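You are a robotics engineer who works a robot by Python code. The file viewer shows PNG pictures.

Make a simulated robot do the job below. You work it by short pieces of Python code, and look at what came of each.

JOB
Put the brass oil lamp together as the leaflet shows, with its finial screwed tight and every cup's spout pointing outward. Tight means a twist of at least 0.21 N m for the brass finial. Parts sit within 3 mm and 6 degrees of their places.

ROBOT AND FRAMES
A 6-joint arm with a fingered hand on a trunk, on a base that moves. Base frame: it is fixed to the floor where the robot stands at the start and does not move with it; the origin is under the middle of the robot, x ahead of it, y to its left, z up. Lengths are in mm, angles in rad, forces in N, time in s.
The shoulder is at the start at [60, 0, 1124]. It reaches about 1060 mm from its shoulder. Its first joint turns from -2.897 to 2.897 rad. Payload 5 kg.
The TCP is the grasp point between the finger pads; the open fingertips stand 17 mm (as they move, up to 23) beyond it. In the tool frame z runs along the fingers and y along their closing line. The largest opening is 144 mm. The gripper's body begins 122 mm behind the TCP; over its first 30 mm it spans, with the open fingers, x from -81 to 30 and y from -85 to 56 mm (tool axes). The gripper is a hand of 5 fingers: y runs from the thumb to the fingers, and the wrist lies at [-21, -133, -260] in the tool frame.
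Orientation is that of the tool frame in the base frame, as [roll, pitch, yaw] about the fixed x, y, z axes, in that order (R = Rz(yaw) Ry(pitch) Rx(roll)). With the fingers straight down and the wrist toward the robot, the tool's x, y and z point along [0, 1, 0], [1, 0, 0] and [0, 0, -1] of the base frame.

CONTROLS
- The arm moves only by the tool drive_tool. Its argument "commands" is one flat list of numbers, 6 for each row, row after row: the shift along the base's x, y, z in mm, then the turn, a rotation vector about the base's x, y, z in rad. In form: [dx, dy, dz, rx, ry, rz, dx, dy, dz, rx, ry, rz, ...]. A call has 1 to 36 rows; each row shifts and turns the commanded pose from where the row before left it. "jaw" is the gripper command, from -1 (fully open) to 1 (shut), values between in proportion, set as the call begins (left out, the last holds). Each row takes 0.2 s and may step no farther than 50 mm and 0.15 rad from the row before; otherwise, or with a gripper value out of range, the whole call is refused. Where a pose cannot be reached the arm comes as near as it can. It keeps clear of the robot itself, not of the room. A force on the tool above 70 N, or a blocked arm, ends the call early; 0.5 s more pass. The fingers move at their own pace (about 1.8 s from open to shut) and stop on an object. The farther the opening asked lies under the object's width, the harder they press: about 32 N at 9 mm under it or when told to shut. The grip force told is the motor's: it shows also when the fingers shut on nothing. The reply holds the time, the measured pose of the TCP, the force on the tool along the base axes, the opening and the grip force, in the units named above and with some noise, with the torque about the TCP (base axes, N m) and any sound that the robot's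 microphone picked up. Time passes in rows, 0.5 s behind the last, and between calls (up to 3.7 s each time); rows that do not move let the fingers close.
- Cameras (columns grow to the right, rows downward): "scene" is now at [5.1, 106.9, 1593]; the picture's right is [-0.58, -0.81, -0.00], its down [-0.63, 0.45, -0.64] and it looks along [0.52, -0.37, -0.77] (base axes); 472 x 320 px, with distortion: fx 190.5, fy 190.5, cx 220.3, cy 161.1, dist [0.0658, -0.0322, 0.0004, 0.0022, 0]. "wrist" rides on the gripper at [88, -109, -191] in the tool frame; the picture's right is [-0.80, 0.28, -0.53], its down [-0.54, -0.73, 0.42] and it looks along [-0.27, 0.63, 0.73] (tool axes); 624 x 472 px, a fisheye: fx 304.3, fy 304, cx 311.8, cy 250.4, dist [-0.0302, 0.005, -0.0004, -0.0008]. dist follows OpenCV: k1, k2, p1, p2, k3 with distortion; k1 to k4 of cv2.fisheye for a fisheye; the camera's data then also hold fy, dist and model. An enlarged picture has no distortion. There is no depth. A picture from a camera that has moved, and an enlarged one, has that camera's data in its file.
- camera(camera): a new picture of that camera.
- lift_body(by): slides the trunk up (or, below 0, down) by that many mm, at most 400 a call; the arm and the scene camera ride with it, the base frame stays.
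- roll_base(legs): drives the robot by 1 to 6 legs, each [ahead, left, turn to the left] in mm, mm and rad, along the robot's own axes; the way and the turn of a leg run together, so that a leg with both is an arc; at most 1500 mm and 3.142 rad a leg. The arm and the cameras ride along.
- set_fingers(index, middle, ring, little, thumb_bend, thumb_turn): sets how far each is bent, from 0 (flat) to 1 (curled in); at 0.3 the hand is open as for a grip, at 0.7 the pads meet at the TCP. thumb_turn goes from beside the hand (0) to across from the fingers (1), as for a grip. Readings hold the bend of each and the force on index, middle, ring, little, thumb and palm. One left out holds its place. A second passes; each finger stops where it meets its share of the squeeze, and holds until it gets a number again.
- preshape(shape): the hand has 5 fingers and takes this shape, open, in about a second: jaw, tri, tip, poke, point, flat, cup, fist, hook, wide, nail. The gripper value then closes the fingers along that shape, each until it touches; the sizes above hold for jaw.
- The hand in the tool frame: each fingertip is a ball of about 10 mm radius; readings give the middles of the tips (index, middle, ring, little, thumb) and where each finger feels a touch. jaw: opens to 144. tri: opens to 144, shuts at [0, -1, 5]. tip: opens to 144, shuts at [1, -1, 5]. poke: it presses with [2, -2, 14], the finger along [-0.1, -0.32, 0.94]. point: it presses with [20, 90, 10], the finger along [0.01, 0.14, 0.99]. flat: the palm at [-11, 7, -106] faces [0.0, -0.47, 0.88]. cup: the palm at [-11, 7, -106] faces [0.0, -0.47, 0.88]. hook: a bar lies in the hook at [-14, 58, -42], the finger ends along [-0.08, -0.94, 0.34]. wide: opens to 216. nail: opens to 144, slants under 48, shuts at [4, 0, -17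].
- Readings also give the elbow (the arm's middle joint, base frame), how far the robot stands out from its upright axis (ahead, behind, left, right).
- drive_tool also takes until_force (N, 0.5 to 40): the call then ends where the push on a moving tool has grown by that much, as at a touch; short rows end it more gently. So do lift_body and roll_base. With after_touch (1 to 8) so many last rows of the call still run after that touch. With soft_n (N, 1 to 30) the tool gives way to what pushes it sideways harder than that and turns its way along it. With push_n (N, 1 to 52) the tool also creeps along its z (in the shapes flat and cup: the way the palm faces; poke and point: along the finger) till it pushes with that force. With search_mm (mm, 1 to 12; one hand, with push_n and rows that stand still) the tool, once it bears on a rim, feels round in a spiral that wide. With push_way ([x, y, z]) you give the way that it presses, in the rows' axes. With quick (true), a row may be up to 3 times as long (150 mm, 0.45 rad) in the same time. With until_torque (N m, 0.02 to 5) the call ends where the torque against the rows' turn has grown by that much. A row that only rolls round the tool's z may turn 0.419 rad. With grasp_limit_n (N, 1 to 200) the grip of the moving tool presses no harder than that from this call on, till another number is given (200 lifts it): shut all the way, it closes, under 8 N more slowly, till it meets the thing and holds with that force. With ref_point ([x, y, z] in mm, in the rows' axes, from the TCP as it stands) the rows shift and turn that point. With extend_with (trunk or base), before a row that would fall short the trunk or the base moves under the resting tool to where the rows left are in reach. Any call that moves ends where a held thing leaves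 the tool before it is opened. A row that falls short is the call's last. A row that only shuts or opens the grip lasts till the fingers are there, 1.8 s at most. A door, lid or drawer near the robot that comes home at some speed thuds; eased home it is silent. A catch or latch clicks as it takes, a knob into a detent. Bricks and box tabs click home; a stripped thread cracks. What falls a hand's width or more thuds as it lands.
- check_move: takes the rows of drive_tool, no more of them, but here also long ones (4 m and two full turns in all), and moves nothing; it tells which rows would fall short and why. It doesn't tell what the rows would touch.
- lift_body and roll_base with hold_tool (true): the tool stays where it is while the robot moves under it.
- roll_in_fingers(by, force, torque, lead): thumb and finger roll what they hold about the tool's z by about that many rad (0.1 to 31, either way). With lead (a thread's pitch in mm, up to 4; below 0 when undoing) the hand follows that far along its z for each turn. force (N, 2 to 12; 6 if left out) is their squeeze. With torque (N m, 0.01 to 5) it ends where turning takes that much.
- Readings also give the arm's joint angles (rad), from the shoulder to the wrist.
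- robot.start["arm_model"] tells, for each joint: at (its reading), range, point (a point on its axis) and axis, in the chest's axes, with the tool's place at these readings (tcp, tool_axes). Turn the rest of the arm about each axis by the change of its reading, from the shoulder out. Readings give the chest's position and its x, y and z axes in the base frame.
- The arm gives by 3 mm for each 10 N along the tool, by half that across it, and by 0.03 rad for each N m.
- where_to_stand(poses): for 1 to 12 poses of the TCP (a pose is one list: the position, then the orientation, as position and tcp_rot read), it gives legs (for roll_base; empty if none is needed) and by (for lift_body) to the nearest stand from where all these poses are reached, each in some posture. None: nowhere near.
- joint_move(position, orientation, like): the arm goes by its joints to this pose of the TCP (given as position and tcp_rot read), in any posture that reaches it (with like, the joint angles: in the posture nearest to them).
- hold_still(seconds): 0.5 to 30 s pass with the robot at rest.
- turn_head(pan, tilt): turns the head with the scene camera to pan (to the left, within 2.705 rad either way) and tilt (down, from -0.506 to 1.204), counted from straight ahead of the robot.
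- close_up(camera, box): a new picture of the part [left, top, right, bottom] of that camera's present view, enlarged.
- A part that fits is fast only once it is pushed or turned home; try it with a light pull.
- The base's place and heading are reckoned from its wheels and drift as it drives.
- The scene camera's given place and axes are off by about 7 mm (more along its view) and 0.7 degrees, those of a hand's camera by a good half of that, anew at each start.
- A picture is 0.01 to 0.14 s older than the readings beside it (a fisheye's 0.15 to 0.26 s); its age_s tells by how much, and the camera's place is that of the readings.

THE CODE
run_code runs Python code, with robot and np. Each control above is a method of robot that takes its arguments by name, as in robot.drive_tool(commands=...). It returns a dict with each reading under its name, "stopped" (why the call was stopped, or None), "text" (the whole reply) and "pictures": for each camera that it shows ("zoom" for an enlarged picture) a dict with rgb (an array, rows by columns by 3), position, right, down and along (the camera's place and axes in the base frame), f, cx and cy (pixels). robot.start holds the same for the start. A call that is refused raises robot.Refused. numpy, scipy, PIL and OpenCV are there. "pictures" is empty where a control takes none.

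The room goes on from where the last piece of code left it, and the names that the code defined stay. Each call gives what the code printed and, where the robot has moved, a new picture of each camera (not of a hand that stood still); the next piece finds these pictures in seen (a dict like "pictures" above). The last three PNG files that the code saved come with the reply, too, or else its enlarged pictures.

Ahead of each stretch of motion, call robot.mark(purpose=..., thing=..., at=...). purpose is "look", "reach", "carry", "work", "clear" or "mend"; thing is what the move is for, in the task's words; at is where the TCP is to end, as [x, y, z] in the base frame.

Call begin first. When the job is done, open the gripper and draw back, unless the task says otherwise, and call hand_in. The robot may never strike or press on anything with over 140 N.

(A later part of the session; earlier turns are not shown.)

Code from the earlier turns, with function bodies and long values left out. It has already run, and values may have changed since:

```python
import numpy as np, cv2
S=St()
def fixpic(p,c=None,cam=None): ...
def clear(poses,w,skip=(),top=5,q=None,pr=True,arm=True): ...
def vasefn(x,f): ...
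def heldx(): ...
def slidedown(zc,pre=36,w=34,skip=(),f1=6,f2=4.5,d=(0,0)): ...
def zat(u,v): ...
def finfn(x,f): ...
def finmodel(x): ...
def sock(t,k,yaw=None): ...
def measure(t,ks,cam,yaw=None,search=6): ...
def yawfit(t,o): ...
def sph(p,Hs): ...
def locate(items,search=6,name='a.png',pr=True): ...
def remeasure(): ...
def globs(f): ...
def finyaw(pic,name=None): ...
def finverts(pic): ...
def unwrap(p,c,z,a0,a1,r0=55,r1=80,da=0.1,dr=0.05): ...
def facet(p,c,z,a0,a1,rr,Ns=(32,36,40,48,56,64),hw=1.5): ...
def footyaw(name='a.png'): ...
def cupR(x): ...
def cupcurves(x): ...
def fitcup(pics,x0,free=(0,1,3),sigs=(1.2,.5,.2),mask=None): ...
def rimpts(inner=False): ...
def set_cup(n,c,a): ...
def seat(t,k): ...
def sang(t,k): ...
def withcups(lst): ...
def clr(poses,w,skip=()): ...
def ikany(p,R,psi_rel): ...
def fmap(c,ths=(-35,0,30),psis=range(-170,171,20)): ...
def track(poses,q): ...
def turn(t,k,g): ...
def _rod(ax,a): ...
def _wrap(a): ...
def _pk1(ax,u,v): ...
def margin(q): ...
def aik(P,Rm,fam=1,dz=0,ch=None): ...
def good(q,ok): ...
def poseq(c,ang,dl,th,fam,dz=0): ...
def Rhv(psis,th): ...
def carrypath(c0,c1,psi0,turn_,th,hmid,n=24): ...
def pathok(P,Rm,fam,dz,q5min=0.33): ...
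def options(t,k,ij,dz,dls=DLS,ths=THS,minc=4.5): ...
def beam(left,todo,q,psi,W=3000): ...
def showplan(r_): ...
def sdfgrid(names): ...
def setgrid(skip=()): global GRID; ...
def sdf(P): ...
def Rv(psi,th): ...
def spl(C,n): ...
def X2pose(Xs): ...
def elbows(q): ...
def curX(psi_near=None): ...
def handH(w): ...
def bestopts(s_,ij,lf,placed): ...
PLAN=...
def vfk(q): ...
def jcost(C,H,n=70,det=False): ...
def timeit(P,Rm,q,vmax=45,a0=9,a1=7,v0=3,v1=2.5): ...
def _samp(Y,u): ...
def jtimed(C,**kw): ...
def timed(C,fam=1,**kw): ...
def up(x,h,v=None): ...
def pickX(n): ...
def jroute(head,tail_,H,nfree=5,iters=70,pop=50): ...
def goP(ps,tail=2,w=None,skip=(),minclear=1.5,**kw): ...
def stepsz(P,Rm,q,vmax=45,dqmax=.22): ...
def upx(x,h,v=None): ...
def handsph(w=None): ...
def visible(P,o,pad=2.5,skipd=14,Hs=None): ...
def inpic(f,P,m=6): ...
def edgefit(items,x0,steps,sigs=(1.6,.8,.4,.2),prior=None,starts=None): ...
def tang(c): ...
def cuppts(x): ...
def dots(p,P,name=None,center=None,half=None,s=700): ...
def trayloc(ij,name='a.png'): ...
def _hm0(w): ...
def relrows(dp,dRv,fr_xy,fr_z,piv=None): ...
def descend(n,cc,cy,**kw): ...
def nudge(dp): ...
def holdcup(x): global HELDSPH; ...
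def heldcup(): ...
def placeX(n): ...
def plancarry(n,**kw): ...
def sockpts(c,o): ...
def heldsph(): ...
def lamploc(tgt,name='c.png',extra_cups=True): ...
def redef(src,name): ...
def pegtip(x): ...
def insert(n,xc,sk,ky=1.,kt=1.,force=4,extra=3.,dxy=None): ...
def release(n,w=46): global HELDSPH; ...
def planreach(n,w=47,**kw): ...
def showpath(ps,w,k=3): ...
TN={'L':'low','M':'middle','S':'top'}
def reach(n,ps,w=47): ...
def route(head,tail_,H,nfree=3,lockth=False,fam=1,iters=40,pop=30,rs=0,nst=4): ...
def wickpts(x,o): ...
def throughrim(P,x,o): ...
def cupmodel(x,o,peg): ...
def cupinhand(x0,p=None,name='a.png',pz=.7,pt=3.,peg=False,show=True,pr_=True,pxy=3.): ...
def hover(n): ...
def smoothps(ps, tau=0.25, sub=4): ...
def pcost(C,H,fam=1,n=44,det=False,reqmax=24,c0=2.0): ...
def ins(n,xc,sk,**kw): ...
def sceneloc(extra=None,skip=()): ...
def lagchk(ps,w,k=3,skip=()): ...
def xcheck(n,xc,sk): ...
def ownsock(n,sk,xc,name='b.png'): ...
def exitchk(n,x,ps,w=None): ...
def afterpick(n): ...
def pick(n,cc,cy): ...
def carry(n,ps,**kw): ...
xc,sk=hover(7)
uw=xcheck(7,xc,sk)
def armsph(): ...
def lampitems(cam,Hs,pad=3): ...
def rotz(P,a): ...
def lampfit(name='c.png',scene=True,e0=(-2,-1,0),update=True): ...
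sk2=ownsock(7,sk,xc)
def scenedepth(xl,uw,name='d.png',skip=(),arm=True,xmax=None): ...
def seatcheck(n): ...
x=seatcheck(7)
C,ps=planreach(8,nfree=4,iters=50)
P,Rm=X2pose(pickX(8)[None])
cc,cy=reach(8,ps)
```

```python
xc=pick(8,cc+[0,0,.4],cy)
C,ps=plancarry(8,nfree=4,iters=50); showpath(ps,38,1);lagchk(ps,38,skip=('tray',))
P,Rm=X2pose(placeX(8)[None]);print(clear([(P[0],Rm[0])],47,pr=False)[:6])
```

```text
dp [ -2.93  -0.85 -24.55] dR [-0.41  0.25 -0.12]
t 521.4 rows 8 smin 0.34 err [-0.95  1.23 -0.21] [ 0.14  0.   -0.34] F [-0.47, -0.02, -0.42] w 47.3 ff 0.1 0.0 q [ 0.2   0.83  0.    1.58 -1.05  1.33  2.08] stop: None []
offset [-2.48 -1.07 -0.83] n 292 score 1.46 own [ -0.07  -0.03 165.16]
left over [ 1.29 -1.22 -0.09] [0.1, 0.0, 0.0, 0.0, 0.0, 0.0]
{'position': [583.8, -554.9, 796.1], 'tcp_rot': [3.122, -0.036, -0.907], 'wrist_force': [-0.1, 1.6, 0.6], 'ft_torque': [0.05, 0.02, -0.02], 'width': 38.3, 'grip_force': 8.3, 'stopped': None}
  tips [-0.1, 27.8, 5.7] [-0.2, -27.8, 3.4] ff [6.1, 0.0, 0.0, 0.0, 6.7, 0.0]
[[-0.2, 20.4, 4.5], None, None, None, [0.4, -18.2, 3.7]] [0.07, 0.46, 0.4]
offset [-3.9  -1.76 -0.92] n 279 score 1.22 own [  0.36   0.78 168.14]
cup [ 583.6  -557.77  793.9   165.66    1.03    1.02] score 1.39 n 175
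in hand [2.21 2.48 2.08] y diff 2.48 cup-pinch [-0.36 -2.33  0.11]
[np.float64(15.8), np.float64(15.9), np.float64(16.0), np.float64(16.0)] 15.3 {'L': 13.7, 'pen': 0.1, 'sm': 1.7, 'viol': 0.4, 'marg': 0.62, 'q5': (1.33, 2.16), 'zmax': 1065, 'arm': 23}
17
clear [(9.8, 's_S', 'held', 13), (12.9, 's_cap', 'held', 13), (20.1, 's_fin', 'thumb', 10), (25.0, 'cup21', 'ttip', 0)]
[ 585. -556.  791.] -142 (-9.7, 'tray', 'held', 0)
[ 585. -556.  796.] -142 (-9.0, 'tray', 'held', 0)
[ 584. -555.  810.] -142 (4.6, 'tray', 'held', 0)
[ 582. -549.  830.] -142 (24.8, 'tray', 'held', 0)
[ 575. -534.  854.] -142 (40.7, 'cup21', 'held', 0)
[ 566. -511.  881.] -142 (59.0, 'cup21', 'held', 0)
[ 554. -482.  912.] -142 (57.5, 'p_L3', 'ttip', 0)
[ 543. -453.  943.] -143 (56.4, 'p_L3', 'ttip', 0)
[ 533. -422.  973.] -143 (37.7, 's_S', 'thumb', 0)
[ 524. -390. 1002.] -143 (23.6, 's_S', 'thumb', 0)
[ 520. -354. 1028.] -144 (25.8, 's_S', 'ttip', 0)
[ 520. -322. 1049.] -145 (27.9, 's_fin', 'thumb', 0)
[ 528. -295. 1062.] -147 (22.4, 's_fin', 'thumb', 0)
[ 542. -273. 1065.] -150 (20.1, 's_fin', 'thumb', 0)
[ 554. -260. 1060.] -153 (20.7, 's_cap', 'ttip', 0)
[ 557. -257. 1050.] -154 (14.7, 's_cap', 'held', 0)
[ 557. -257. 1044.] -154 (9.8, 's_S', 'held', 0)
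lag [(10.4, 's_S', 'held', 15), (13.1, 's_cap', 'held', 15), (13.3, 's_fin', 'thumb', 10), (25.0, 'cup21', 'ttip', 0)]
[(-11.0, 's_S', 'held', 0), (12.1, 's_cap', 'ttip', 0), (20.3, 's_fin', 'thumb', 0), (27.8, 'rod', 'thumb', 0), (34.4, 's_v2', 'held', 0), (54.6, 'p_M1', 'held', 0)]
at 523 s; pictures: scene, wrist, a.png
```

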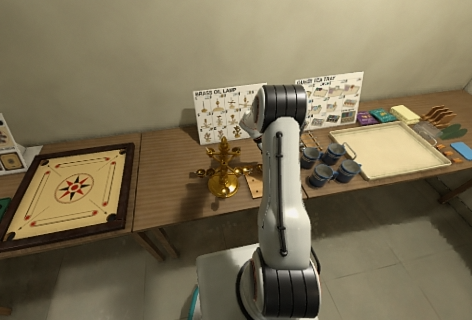

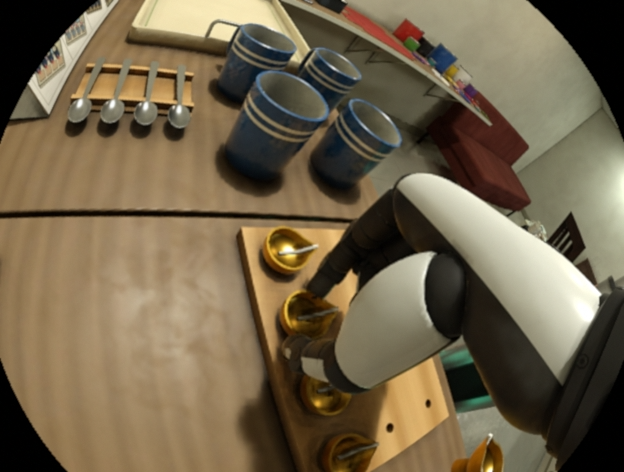

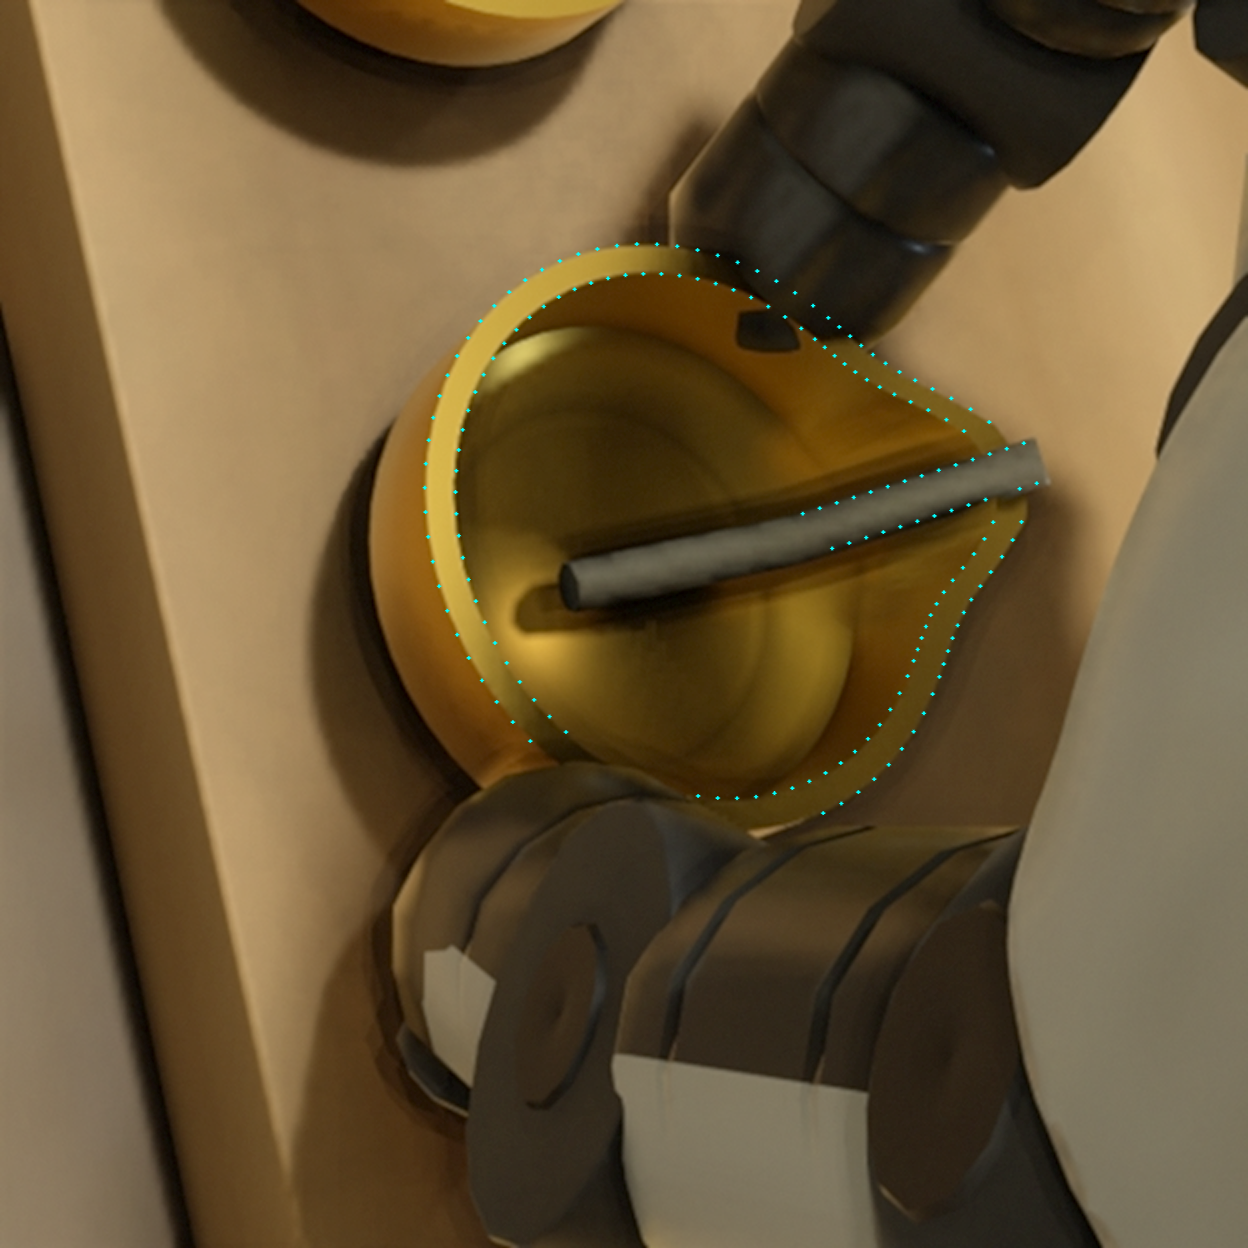

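```python
def hover(n):
    (t,k),ij,dl,th,tn=PLAN[n];e=lampfit(update=False);x0=heldcup();xc=cupinhand(x0,peg=th<-18,pz=.6,pt=1.5,pxy=1.2,show=True);holdcup(xc)
    sk=ownsock(n,sock(t,k)+e,xc);print('moved in hand',xc-x0,'socket - peg',sk-pegtip(xc));return xc,sk
def carry(n,ps,**kw):
    (t,k),ij,dl,th,tn=PLAN[n];robot.mark(purpose='carry',thing='cup for the %s tier'%TN[t],at=list(X2pose(placeX(n)[None])[0][0]))
    r=goP(ps,tail=3,**kw);assert not r['stopped'] and 30<r['width']<42 and r['finger forces'][0]>2
    return hover(n)
def xcheck(n,xc,sk,scene=True):
    (t,k)=PLAN[n][0];o=fixpic(robot.camera(camera='wrist')['pictures']['wrist'])['position'];uw=(xc[:3]-o)/np.linalg.norm(xc[:3]-o)
    ft=np.array(S.last['fingertips']);yy=(S.R.T@(xc[:3]-S.p))[1];print('uw',uw,'finger lambda %.1f'%(((ft[0,1]+ft[4,1])/2+2.25-yy)/(S.R.T@uw)[1]))
    if scene:
        try: scenedepth(xc-np.r_[sk-sock(t,k),0,0,0],uw,name=None)
        except Exception as ex: print('no scene view')
    return uw
xc,sk=carry(8,ps);uw=xcheck(8,xc,sk)
```

```text
t 527.2 rows 19 smin 0.34 err [-0.05  0.4   0.41] [-0.08  0.14 -0.01] F [-0.03, -0.06, -0.73] w 37.9 ff 6.7 6.8 q [-0.29  0.28  0.    1.74 -1.02  2.13  2.04] stop: None []
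wrist ['L0', 'L1', 'L3', 'M0', 'M1', 'M2', 'M3', 'S0', 'S1', 'S3'] scene ['L1', 'L2', 'M1', 'S2'] e [-2.01 -1.89  0.44] headings [-0.06 -0.6  -0.05] scene off [ 0.33 -0.23]
cup [ 556.6  -258.42 1047.34  154.02    0.45    0.77] score 1.49 n 207
own [0.02 0.63 0.05] n 45 score 1.33
moved in hand [ 0.13 -0.03  0.31  0.13 -0.57 -0.02] socket - peg [ -0.81   0.32 -10.35]
uw [-0.57  0.1  -0.81] finger lambda -0.3
scene offset [ 0.35 -0.34  0.37] L1(0.4,0.1|1.80) L2(-0.3,0.4|1.46) M1(-0.1,-0.6|1.85) S2(0.2,0.2|1.44)
cup hidden 3
at 527 s; pictures: scene, wrist, c.png, a.png, b.png
```

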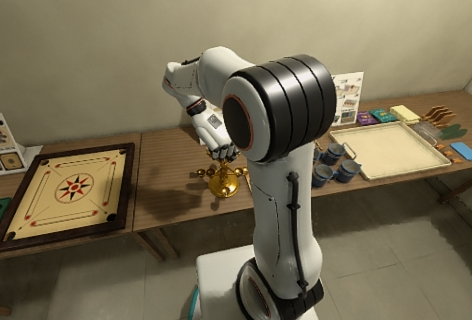

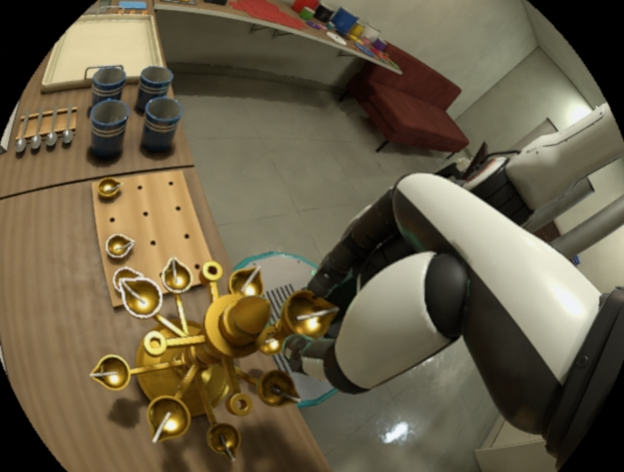

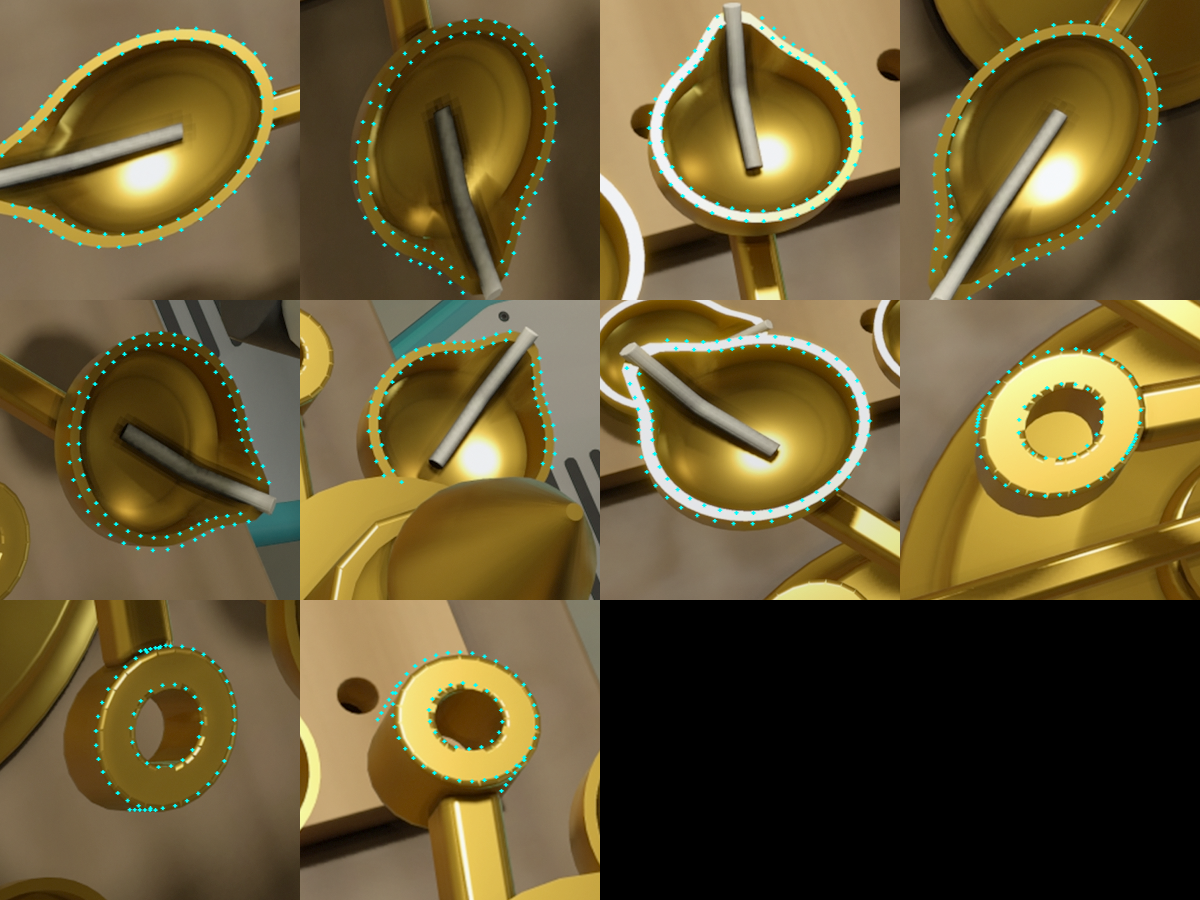

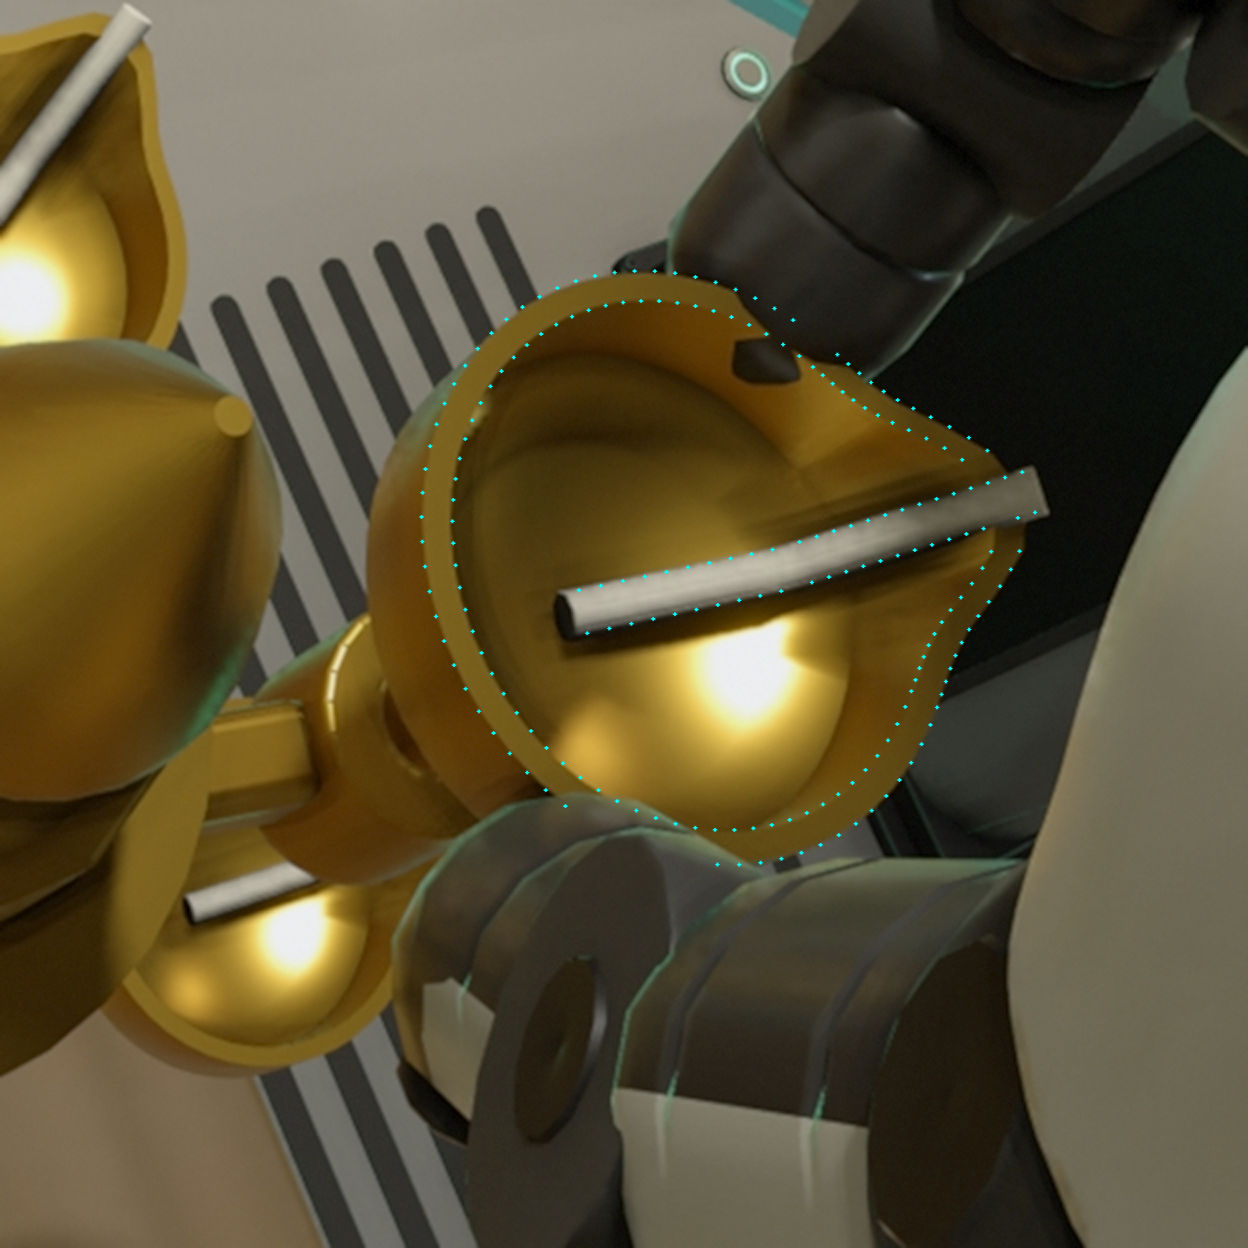

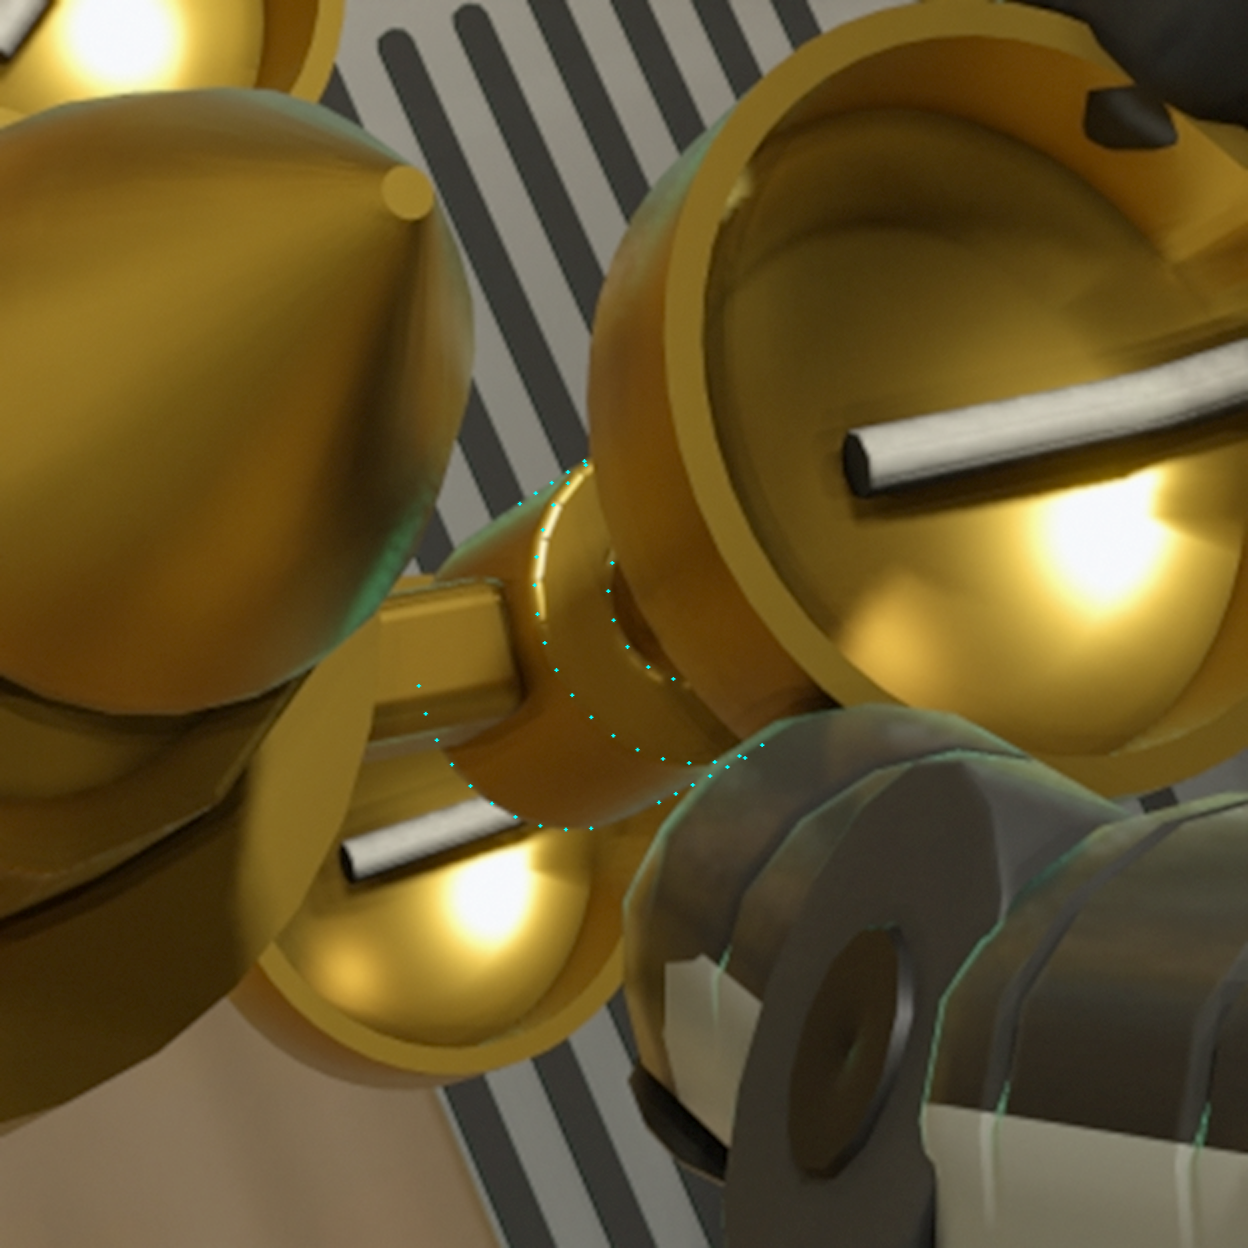

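```python
r=ins(8,xc,sk,force=3,extra=2.,ky=0)
```

```text
dp [ -0.81   0.32 -10.35] dR [-0.27 -0.46 -0.  ]
t 530.2 rows 11 smin 0.34 err [-0.11  1.36  3.68] [0.04 0.16 0.05] F [0.0, 0.2, 0.1] w 38.2 ff 6.4 6.5 q [-0.29  0.3   0.    1.78 -0.97  2.04  2.11] stop: stopped in row 11: the force on the tool changed by as much as was asked; the commanded pose now lies on the row's line, as far along as the tool got []
tip went [ -0.97   1.4  -23.04] to seat -24.35401089577897 F [0.0, 0.2, 0.1] [0.06, 0.05, 0.02]
cup [ 555.08 -256.71 1024.05  154.28   -0.28    0.48] score 1.50 n 192
off seat [-0.28  1.13  1.06] yaw err 0.9
at 530 s; pictures: scene, wrist, a.png
```

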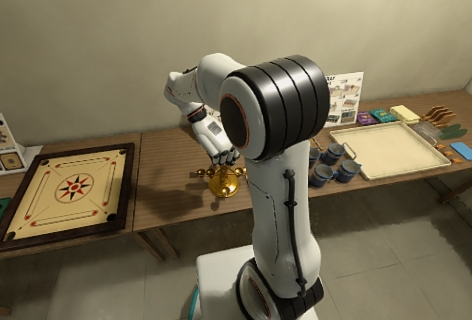

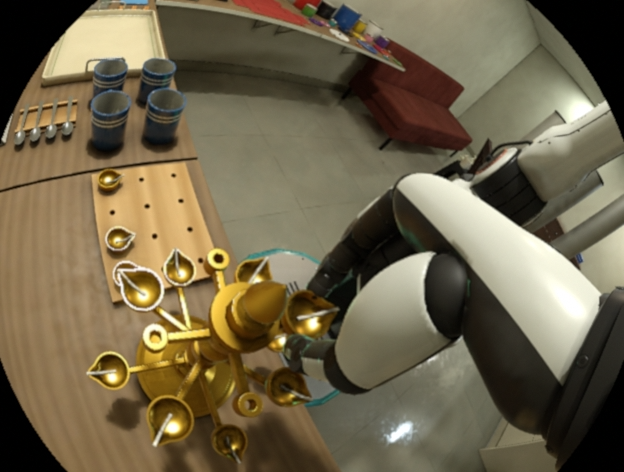

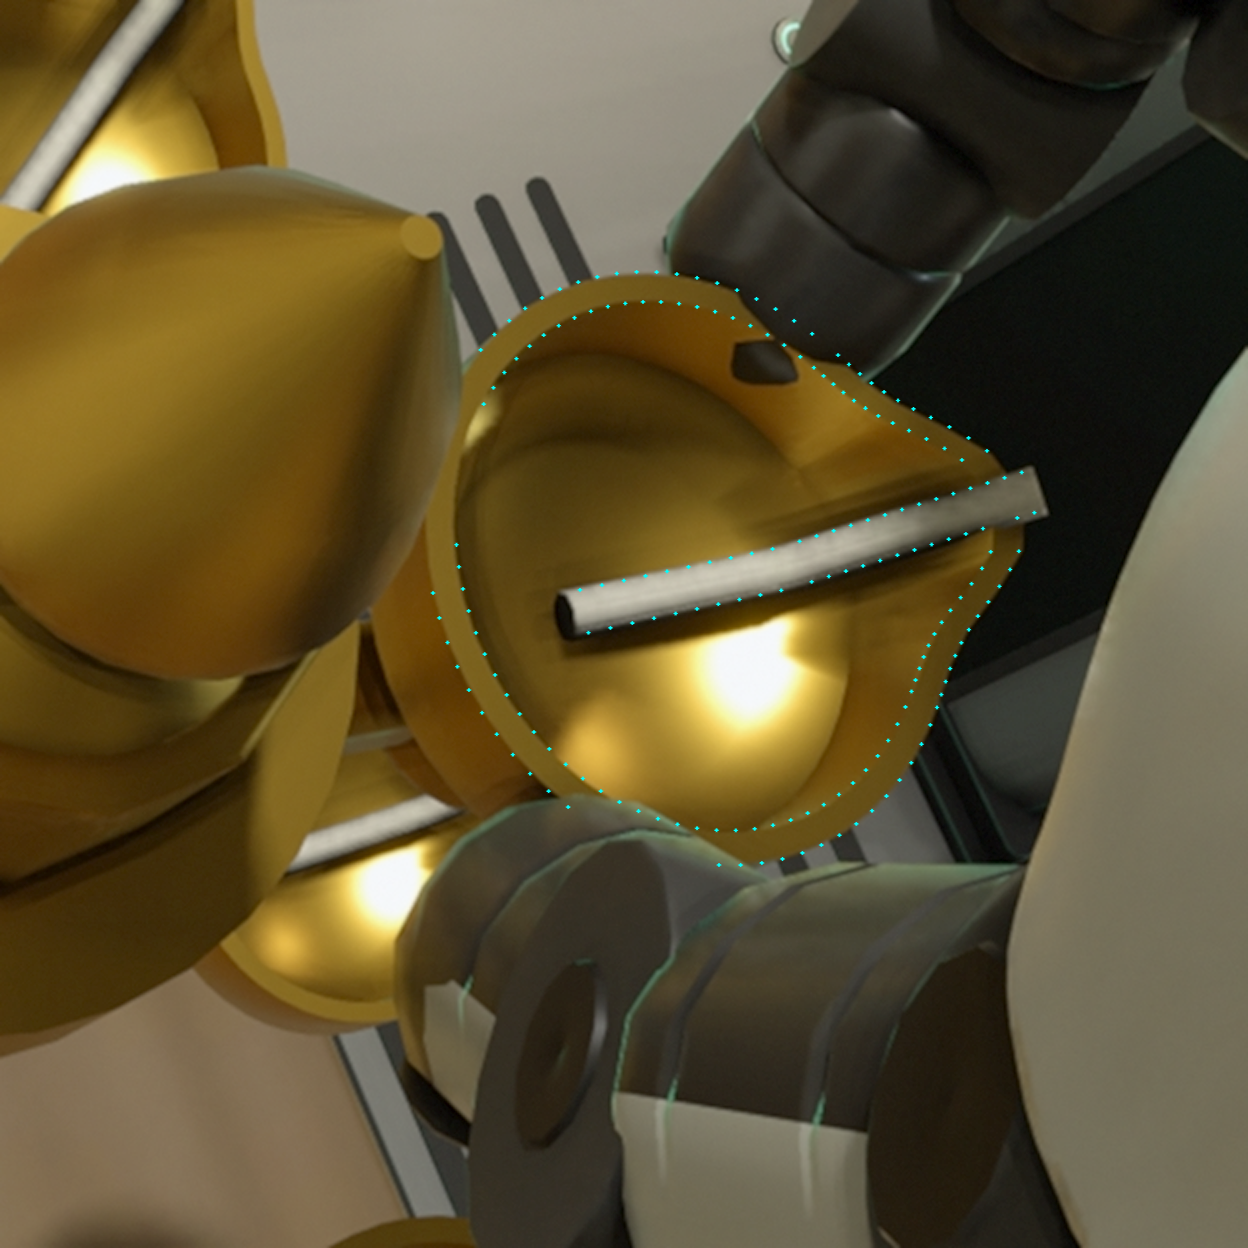

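```python
release(8); x=seatcheck(8)
C,ps=planreach(9,nfree=4,iters=50); showpath(ps,45,1);lagchk(ps,45);exitchk(8,x,ps)
P,Rm=X2pose(pickX(9)[None]);print(clear([(P[0],Rm[0])],47,pr=False)[:6])
```

```text
w 47.0 [0.1, 0.0, 0.0, 0.0, 0.1, 0.0] [-0.4, 0.9, -0.9] []
wrist ['L0', 'L1', 'L3', 'M0', 'M1', 'M2', 'M3', 'S0', 'S1', 'S2', 'S3'] scene ['L1', 'L2', 'M1'] e [-2.05 -0.58  2.21] headings [-0.14 -0.77 -0.25] scene off [ 0.37 -0.21]
cup [ 555.21 -256.71 1024.25  154.39   -0.22    0.38] score 1.54 n 199
off seat [-0.1   0.45 -0.45] yaw err 1.0
[np.float64(17.9), np.float64(18.0), np.float64(18.0), np.float64(18.2)] 17.2 {'L': 15.8, 'pen': 0.0, 'sm': 1.5, 'viol': 0.1, 'marg': 0.57, 'q5': (0.95, 2.09), 'zmax': 1059, 'arm': 23}
17
clear [(9.6, 'p_S2', 'ttip', 0), (13.4, 's_cap', 'ttip', 0), (14.9, 'cup23', 'ttip', 14), (18.2, 's_fin', 'thumb', 1)]
[ 556. -255. 1021.] -154 (1.7, 'p_S2', 'ttip', 0)
[ 556. -255. 1028.] -154 (3.0, 'p_S2', 'ttip', 0)
[ 551. -261. 1041.] -152 (9.3, 'p_S2', 'ttip', 0)
[ 538. -278. 1054.] -148 (17.8, 'p_S2', 'ttip', 0)
[ 525. -302. 1059.] -143 (23.6, 'p_S2', 'ttip', 0)
[ 520. -327. 1053.] -138 (29.4, 'p_S2', 'ttip', 0)
[ 521. -360. 1034.] -133 (29.4, 's_S', 'ttip', 0)
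[ 527. -397. 1009.] -128 (28.5, 's_S', 'ttip', 0)
[ 534. -432.  983.] -123 (40.6, 's_S', 'thumb', 0)
[ 542. -466.  956.] -119 (61.1, 's_S', 'thumb', 0)
[ 549. -500.  928.] -115 (66.6, 'p_L3', 'ttip', 0)
[ 557. -534.  901.] -112 (85.6, 'p_L3', 'thumb', 0)
[ 563. -566.  875.] -109 (67.0, 'cup23', 'itip', 0)
[ 568. -591.  854.] -107 (49.6, 'cup23', 'itip', 0)
[ 572. -607.  836.] -105 (33.0, 'mugs', 'index', 0)
[ 573. -613.  822.] -105 (20.6, 'cup23', 'ttip', 0)
[ 573. -613.  815.] -105 (14.4, 'cup23', 'ttip', 0)
lag [(14.5, 'p_S2', 'ttip', 0), (15.7, 'cup23', 'ttip', 15), (16.8, 's_fin', 'thumb', 0), (17.2, 's_cap', 'ttip', 0)]
cmd [2.0, 3.1, 8.6, 16.0, 21.7, 27.3, 47.9]
lag [2.1, 3.7, 6.6, 12.7, 15.3, 24.2, 45.3]
[(1.4, 'tray', 'ttip', 0), (2.8, 'cup23', 'ttip', 0), (17.5, 'table', 'ttip', 0), (25.4, 'mugs', 'index', 0), (44.3, 'cup21', 'thumb', 0), (92.6, 's_S', 'arm', 0)]
at 532 s; pictures: scene, wrist, a.png
```

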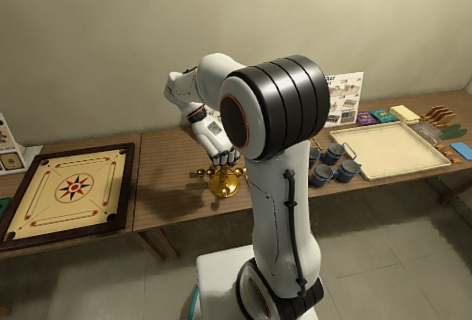

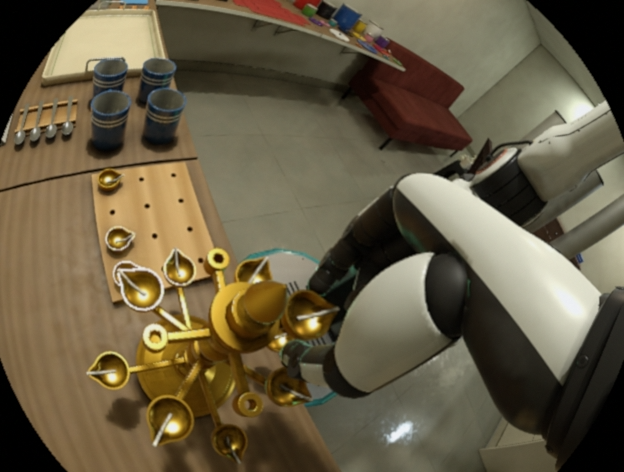

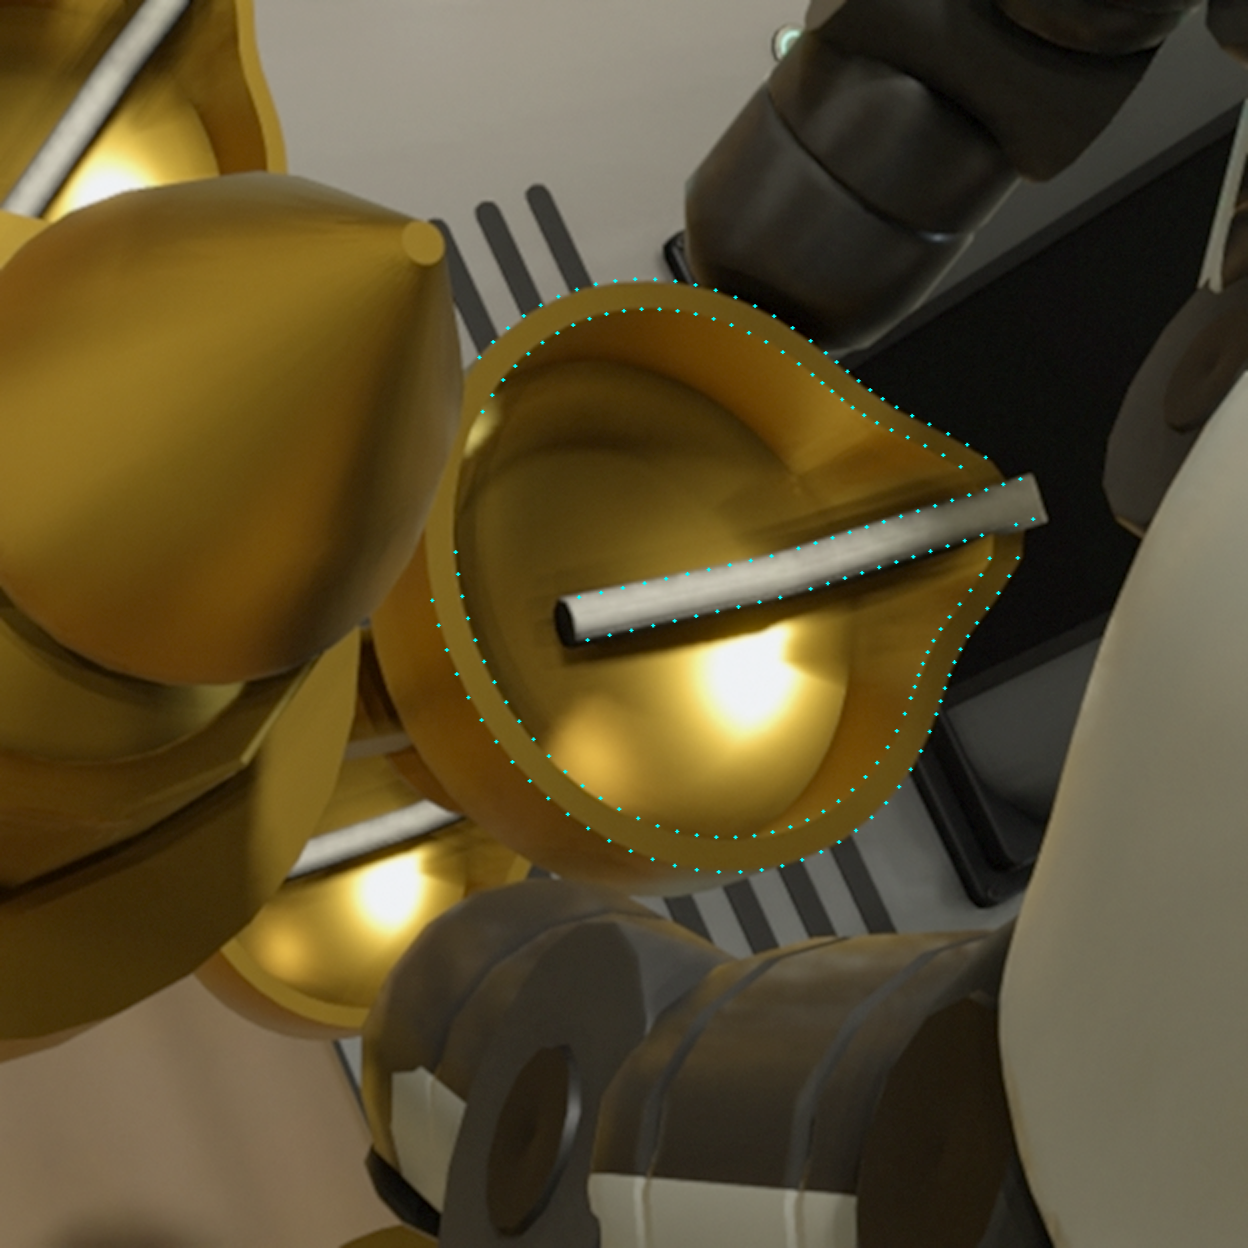

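```python
C2=C.copy();C2[1,2]+=3;C2[2,2]+=8;C2[3,2]+=6;ps=timed(C2,a0=9,a1=9);lagchk(ps,46);exitchk(8,x,ps);cl=clear(ps[2:],46,top=4)
assert cl[0][0]>9
cc,cy=reach(9,ps);print(cc,cy)
```

```text
lag [(15.8, 'cup23', 'ttip', 16), (17.3, 'p_S2', 'ttip', 0), (17.4, 's_cap', 'ttip', 0), (17.6, 's_fin', 'thumb', 0)]
cmd [2.0, 2.8, 11.1, 18.3, 27.0, 27.2, 36.7]
lag [2.0, 5.2, 9.4, 15.5, 21.0, 21.2, 35.3]
clear [(11.4, 'p_S2', 'ttip', 0), (14.2, 's_cap', 'ttip', 0), (14.6, 'cup23', 'ttip', 15), (19.4, 's_fin', 'thumb', 1)]
t 536.1 rows 20 smin 0.32 err [ 0.19 -2.26 -1.41] [ 0.26 -0.16  0.17] F [0.08, -0.01, -0.18] w 47.4 ff 0.1 0.1 q [ 0.32  0.7   0.    1.75 -1.23  0.95  1.72] stop: None []
offset [-2.1  -2.68 -0.36] n 117 score 1.09 own [ -0.02   0.03 165.45]
[ 570.63 -615.76  793.64] 165.44843060398424
at 536 s; pictures: scene, wrist, a.png
```

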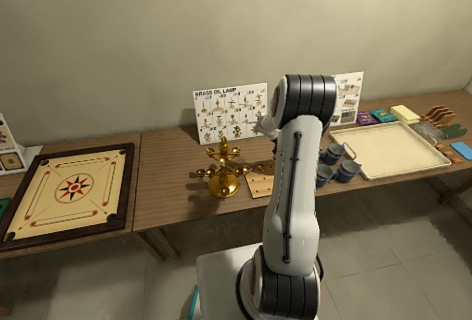

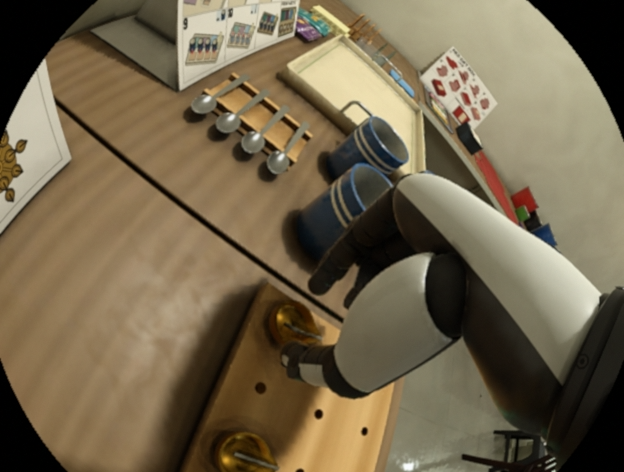

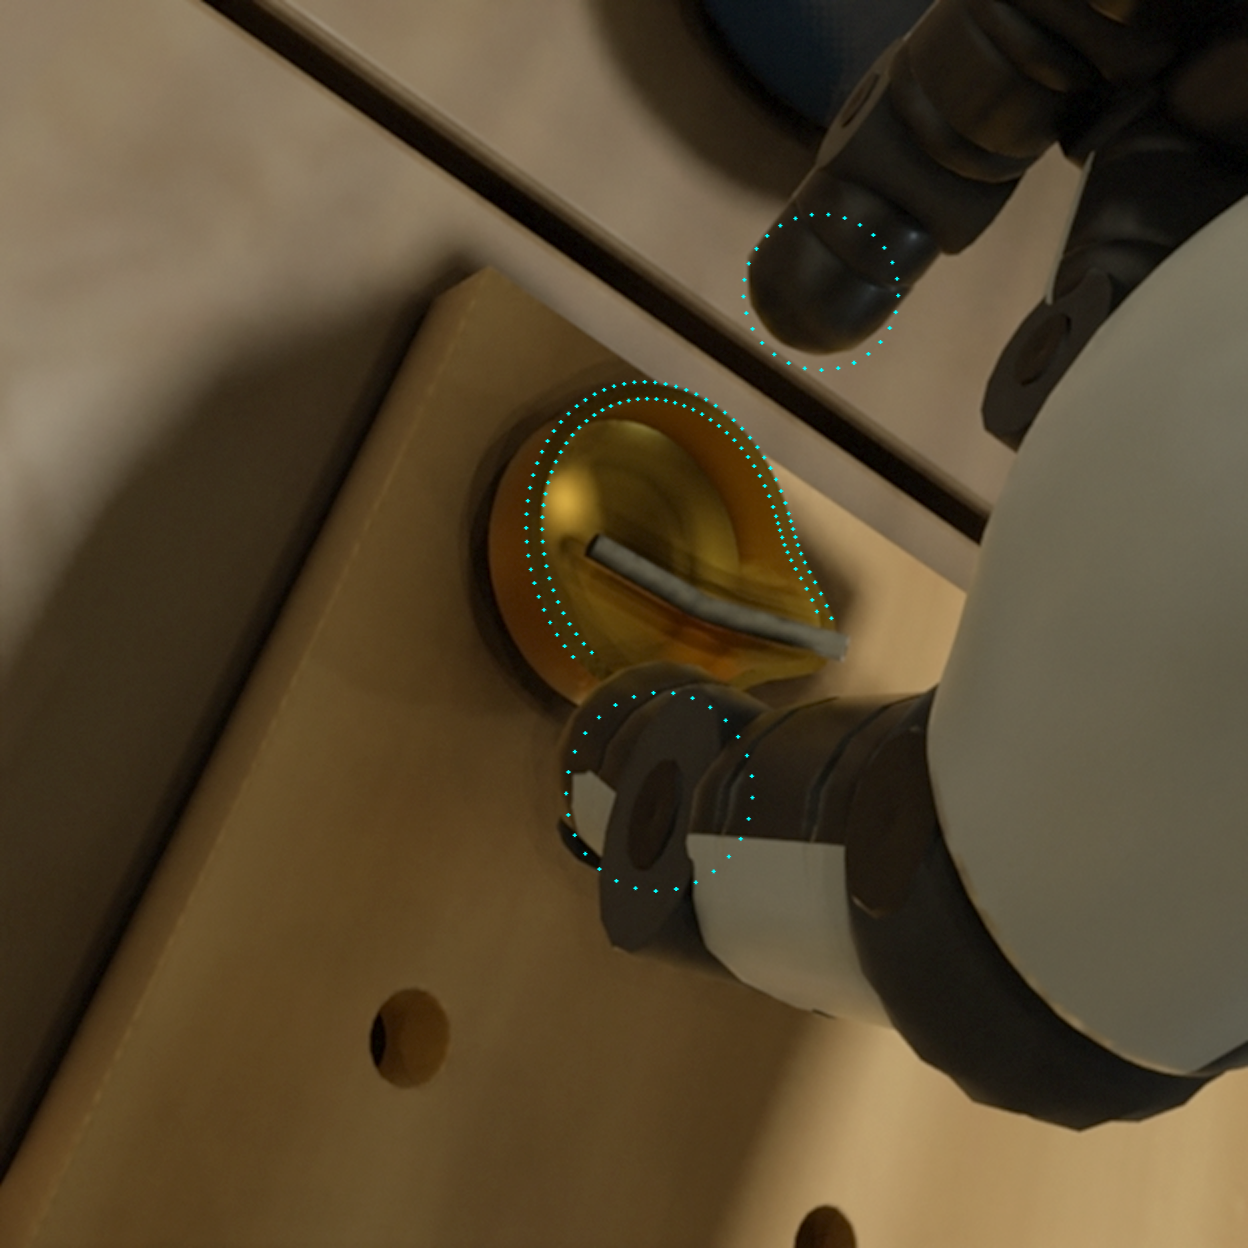

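```python
xc=pick(9,cc+[0,0,.4],cy)
C,ps=plancarry(9,nfree=4,iters=50); showpath(ps,38,1);lagchk(ps,38,skip=('tray',))
P,Rm=X2pose(placeX(9)[None]);print(clear([(P[0],Rm[0])],47,pr=False)[:6])
```

```text
dp [ -2.33  -0.41 -22.54] dR [-0.26  0.16 -0.02]
t 538.1 rows 8 smin 0.31 err [-0.67 -0.53 -1.07] [-0.09  0.    0.09] F [0.29, -0.07, 0.0] w 47.4 ff 0.1 0.0 q [ 0.31  0.74  0.    1.74 -1.27  0.93  1.78] stop: None []
offset [-3.7  -2.57 -0.76] n 129 score 1.01 own [  0.04   0.25 166.53]
left over [-0.72 -0.63 -0.68] [0.1, 0.0, 0.0, 0.1, 0.0, 0.0]
{'position': [569.2, -614.5, 794.8], 'tcp_rot': [3.119, 0.086, -0.255], 'wrist_force': [0.2, -0.6, -0.4], 'ft_torque': [0.0, -0.02, 0.0], 'width': 35.1, 'grip_force': 8.1, 'stopped': None}
  tips [0.4, 27.0, 6.3] [0.7, -28.7, 4.7] ff [7.0, 0.1, 0.1, 0.0, 7.1, 0.0]
[[0.0, 18.3, 6.0], None, None, None, [0.9, -20.1, 3.9]] [0.08, 0.13, -0.04]
offset [-3.69 -3.07 -0.53] n 111 score 1.15 own [  0.04   0.02 165.98]
cup [ 569.23 -615.97  793.75  166.07   -0.1    -0.21] score 1.17 n 154
in hand [-0.13  2.04  2.33] y diff 2.89 cup-pinch [-0.71 -1.14 -0.15]
[np.float64(23.5), np.float64(24.6), np.float64(25.1), np.float64(25.5)] 22.8 {'L': 21.3, 'pen': 0.6, 'sm': 1.6, 'viol': 1.4, 'marg': 0.37, 'q5': (0.92, 2.49), 'zmax': 1094, 'arm': 23}
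21
clear [(9.5, 's_S', 'held', 17), (13.6, 's_cap', 'held', 17), (21.6, 's_fin', 'held', 15), (29.6, 'rod', 'held', 15)]
[ 570. -614.  792.] -105 (-10.7, 'tray', 'held', 0)
[ 570. -614.  798.] -105 (-7.9, 'tray', 'held', 0)
[ 570. -612.  811.] -105 (5.6, 'tray', 'held', 0)
[ 568. -602.  830.] -107 (24.5, 'tray', 'held', 0)
[ 565. -583.  852.] -112 (46.4, 'tray', 'held', 0)
[ 560. -555.  877.] -118 (71.4, 'tray', 'held', 0)
[ 554. -522.  905.] -126 (84.6, 'p_L3', 'ttip', 0)
[ 548. -488.  933.] -134 (67.6, 'p_L3', 'ttip', 0)
[ 542. -453.  960.] -142 (68.8, 'p_M3', 'thumb', 0)
[ 536. -419.  988.] -150 (43.6, 's_S', 'thumb', 0)
[ 530. -384. 1016.] -158 (28.2, 's_S', 'ttip', 0)
[ 525. -349. 1043.] -166 (28.8, 's_S', 'ttip', 0)
[ 523. -312. 1067.] -174 (28.4, 's_fin', 'thumb', 0)
[ 528. -278. 1085.] 179 (24.6, 's_fin', 'thumb', 0)
[ 543. -252. 1093.] 173 (24.9, 's_fin', 'thumb', 0)
[ 564. -236. 1093.] 168 (24.5, 's_fin', 'ttip', 0)
[ 591. -229. 1085.] 162 (24.5, 's_fin', 'ttip', 0)
[ 615. -229. 1073.] 157 (21.8, 's_fin', 'held', 0)
[ 630. -230. 1061.] 154 (21.1, 's_cap', 'held', 0)
[ 635. -231. 1050.] 153 (15.2, 's_cap', 'held', 0)
[ 635. -231. 1044.] 153 (9.5, 's_S', 'held', 0)
lag [(10.4, 's_S', 'held', 19), (13.4, 's_cap', 'held', 18), (14.0, 's_fin', 'ttip', 12), (26.6, 'rod', 'held', 15)]
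[(-11.1, 's_S', 'held', 0), (16.8, 's_cap', 'held', 0), (28.4, 'p_S2', 'index', 0), (30.4, 'rod', 'held', 0), (31.3, 's_fin', 'held', 0), (34.9, 's_v2', 'held', 0)]
at 540 s; pictures: scene, wrist, a.png
```

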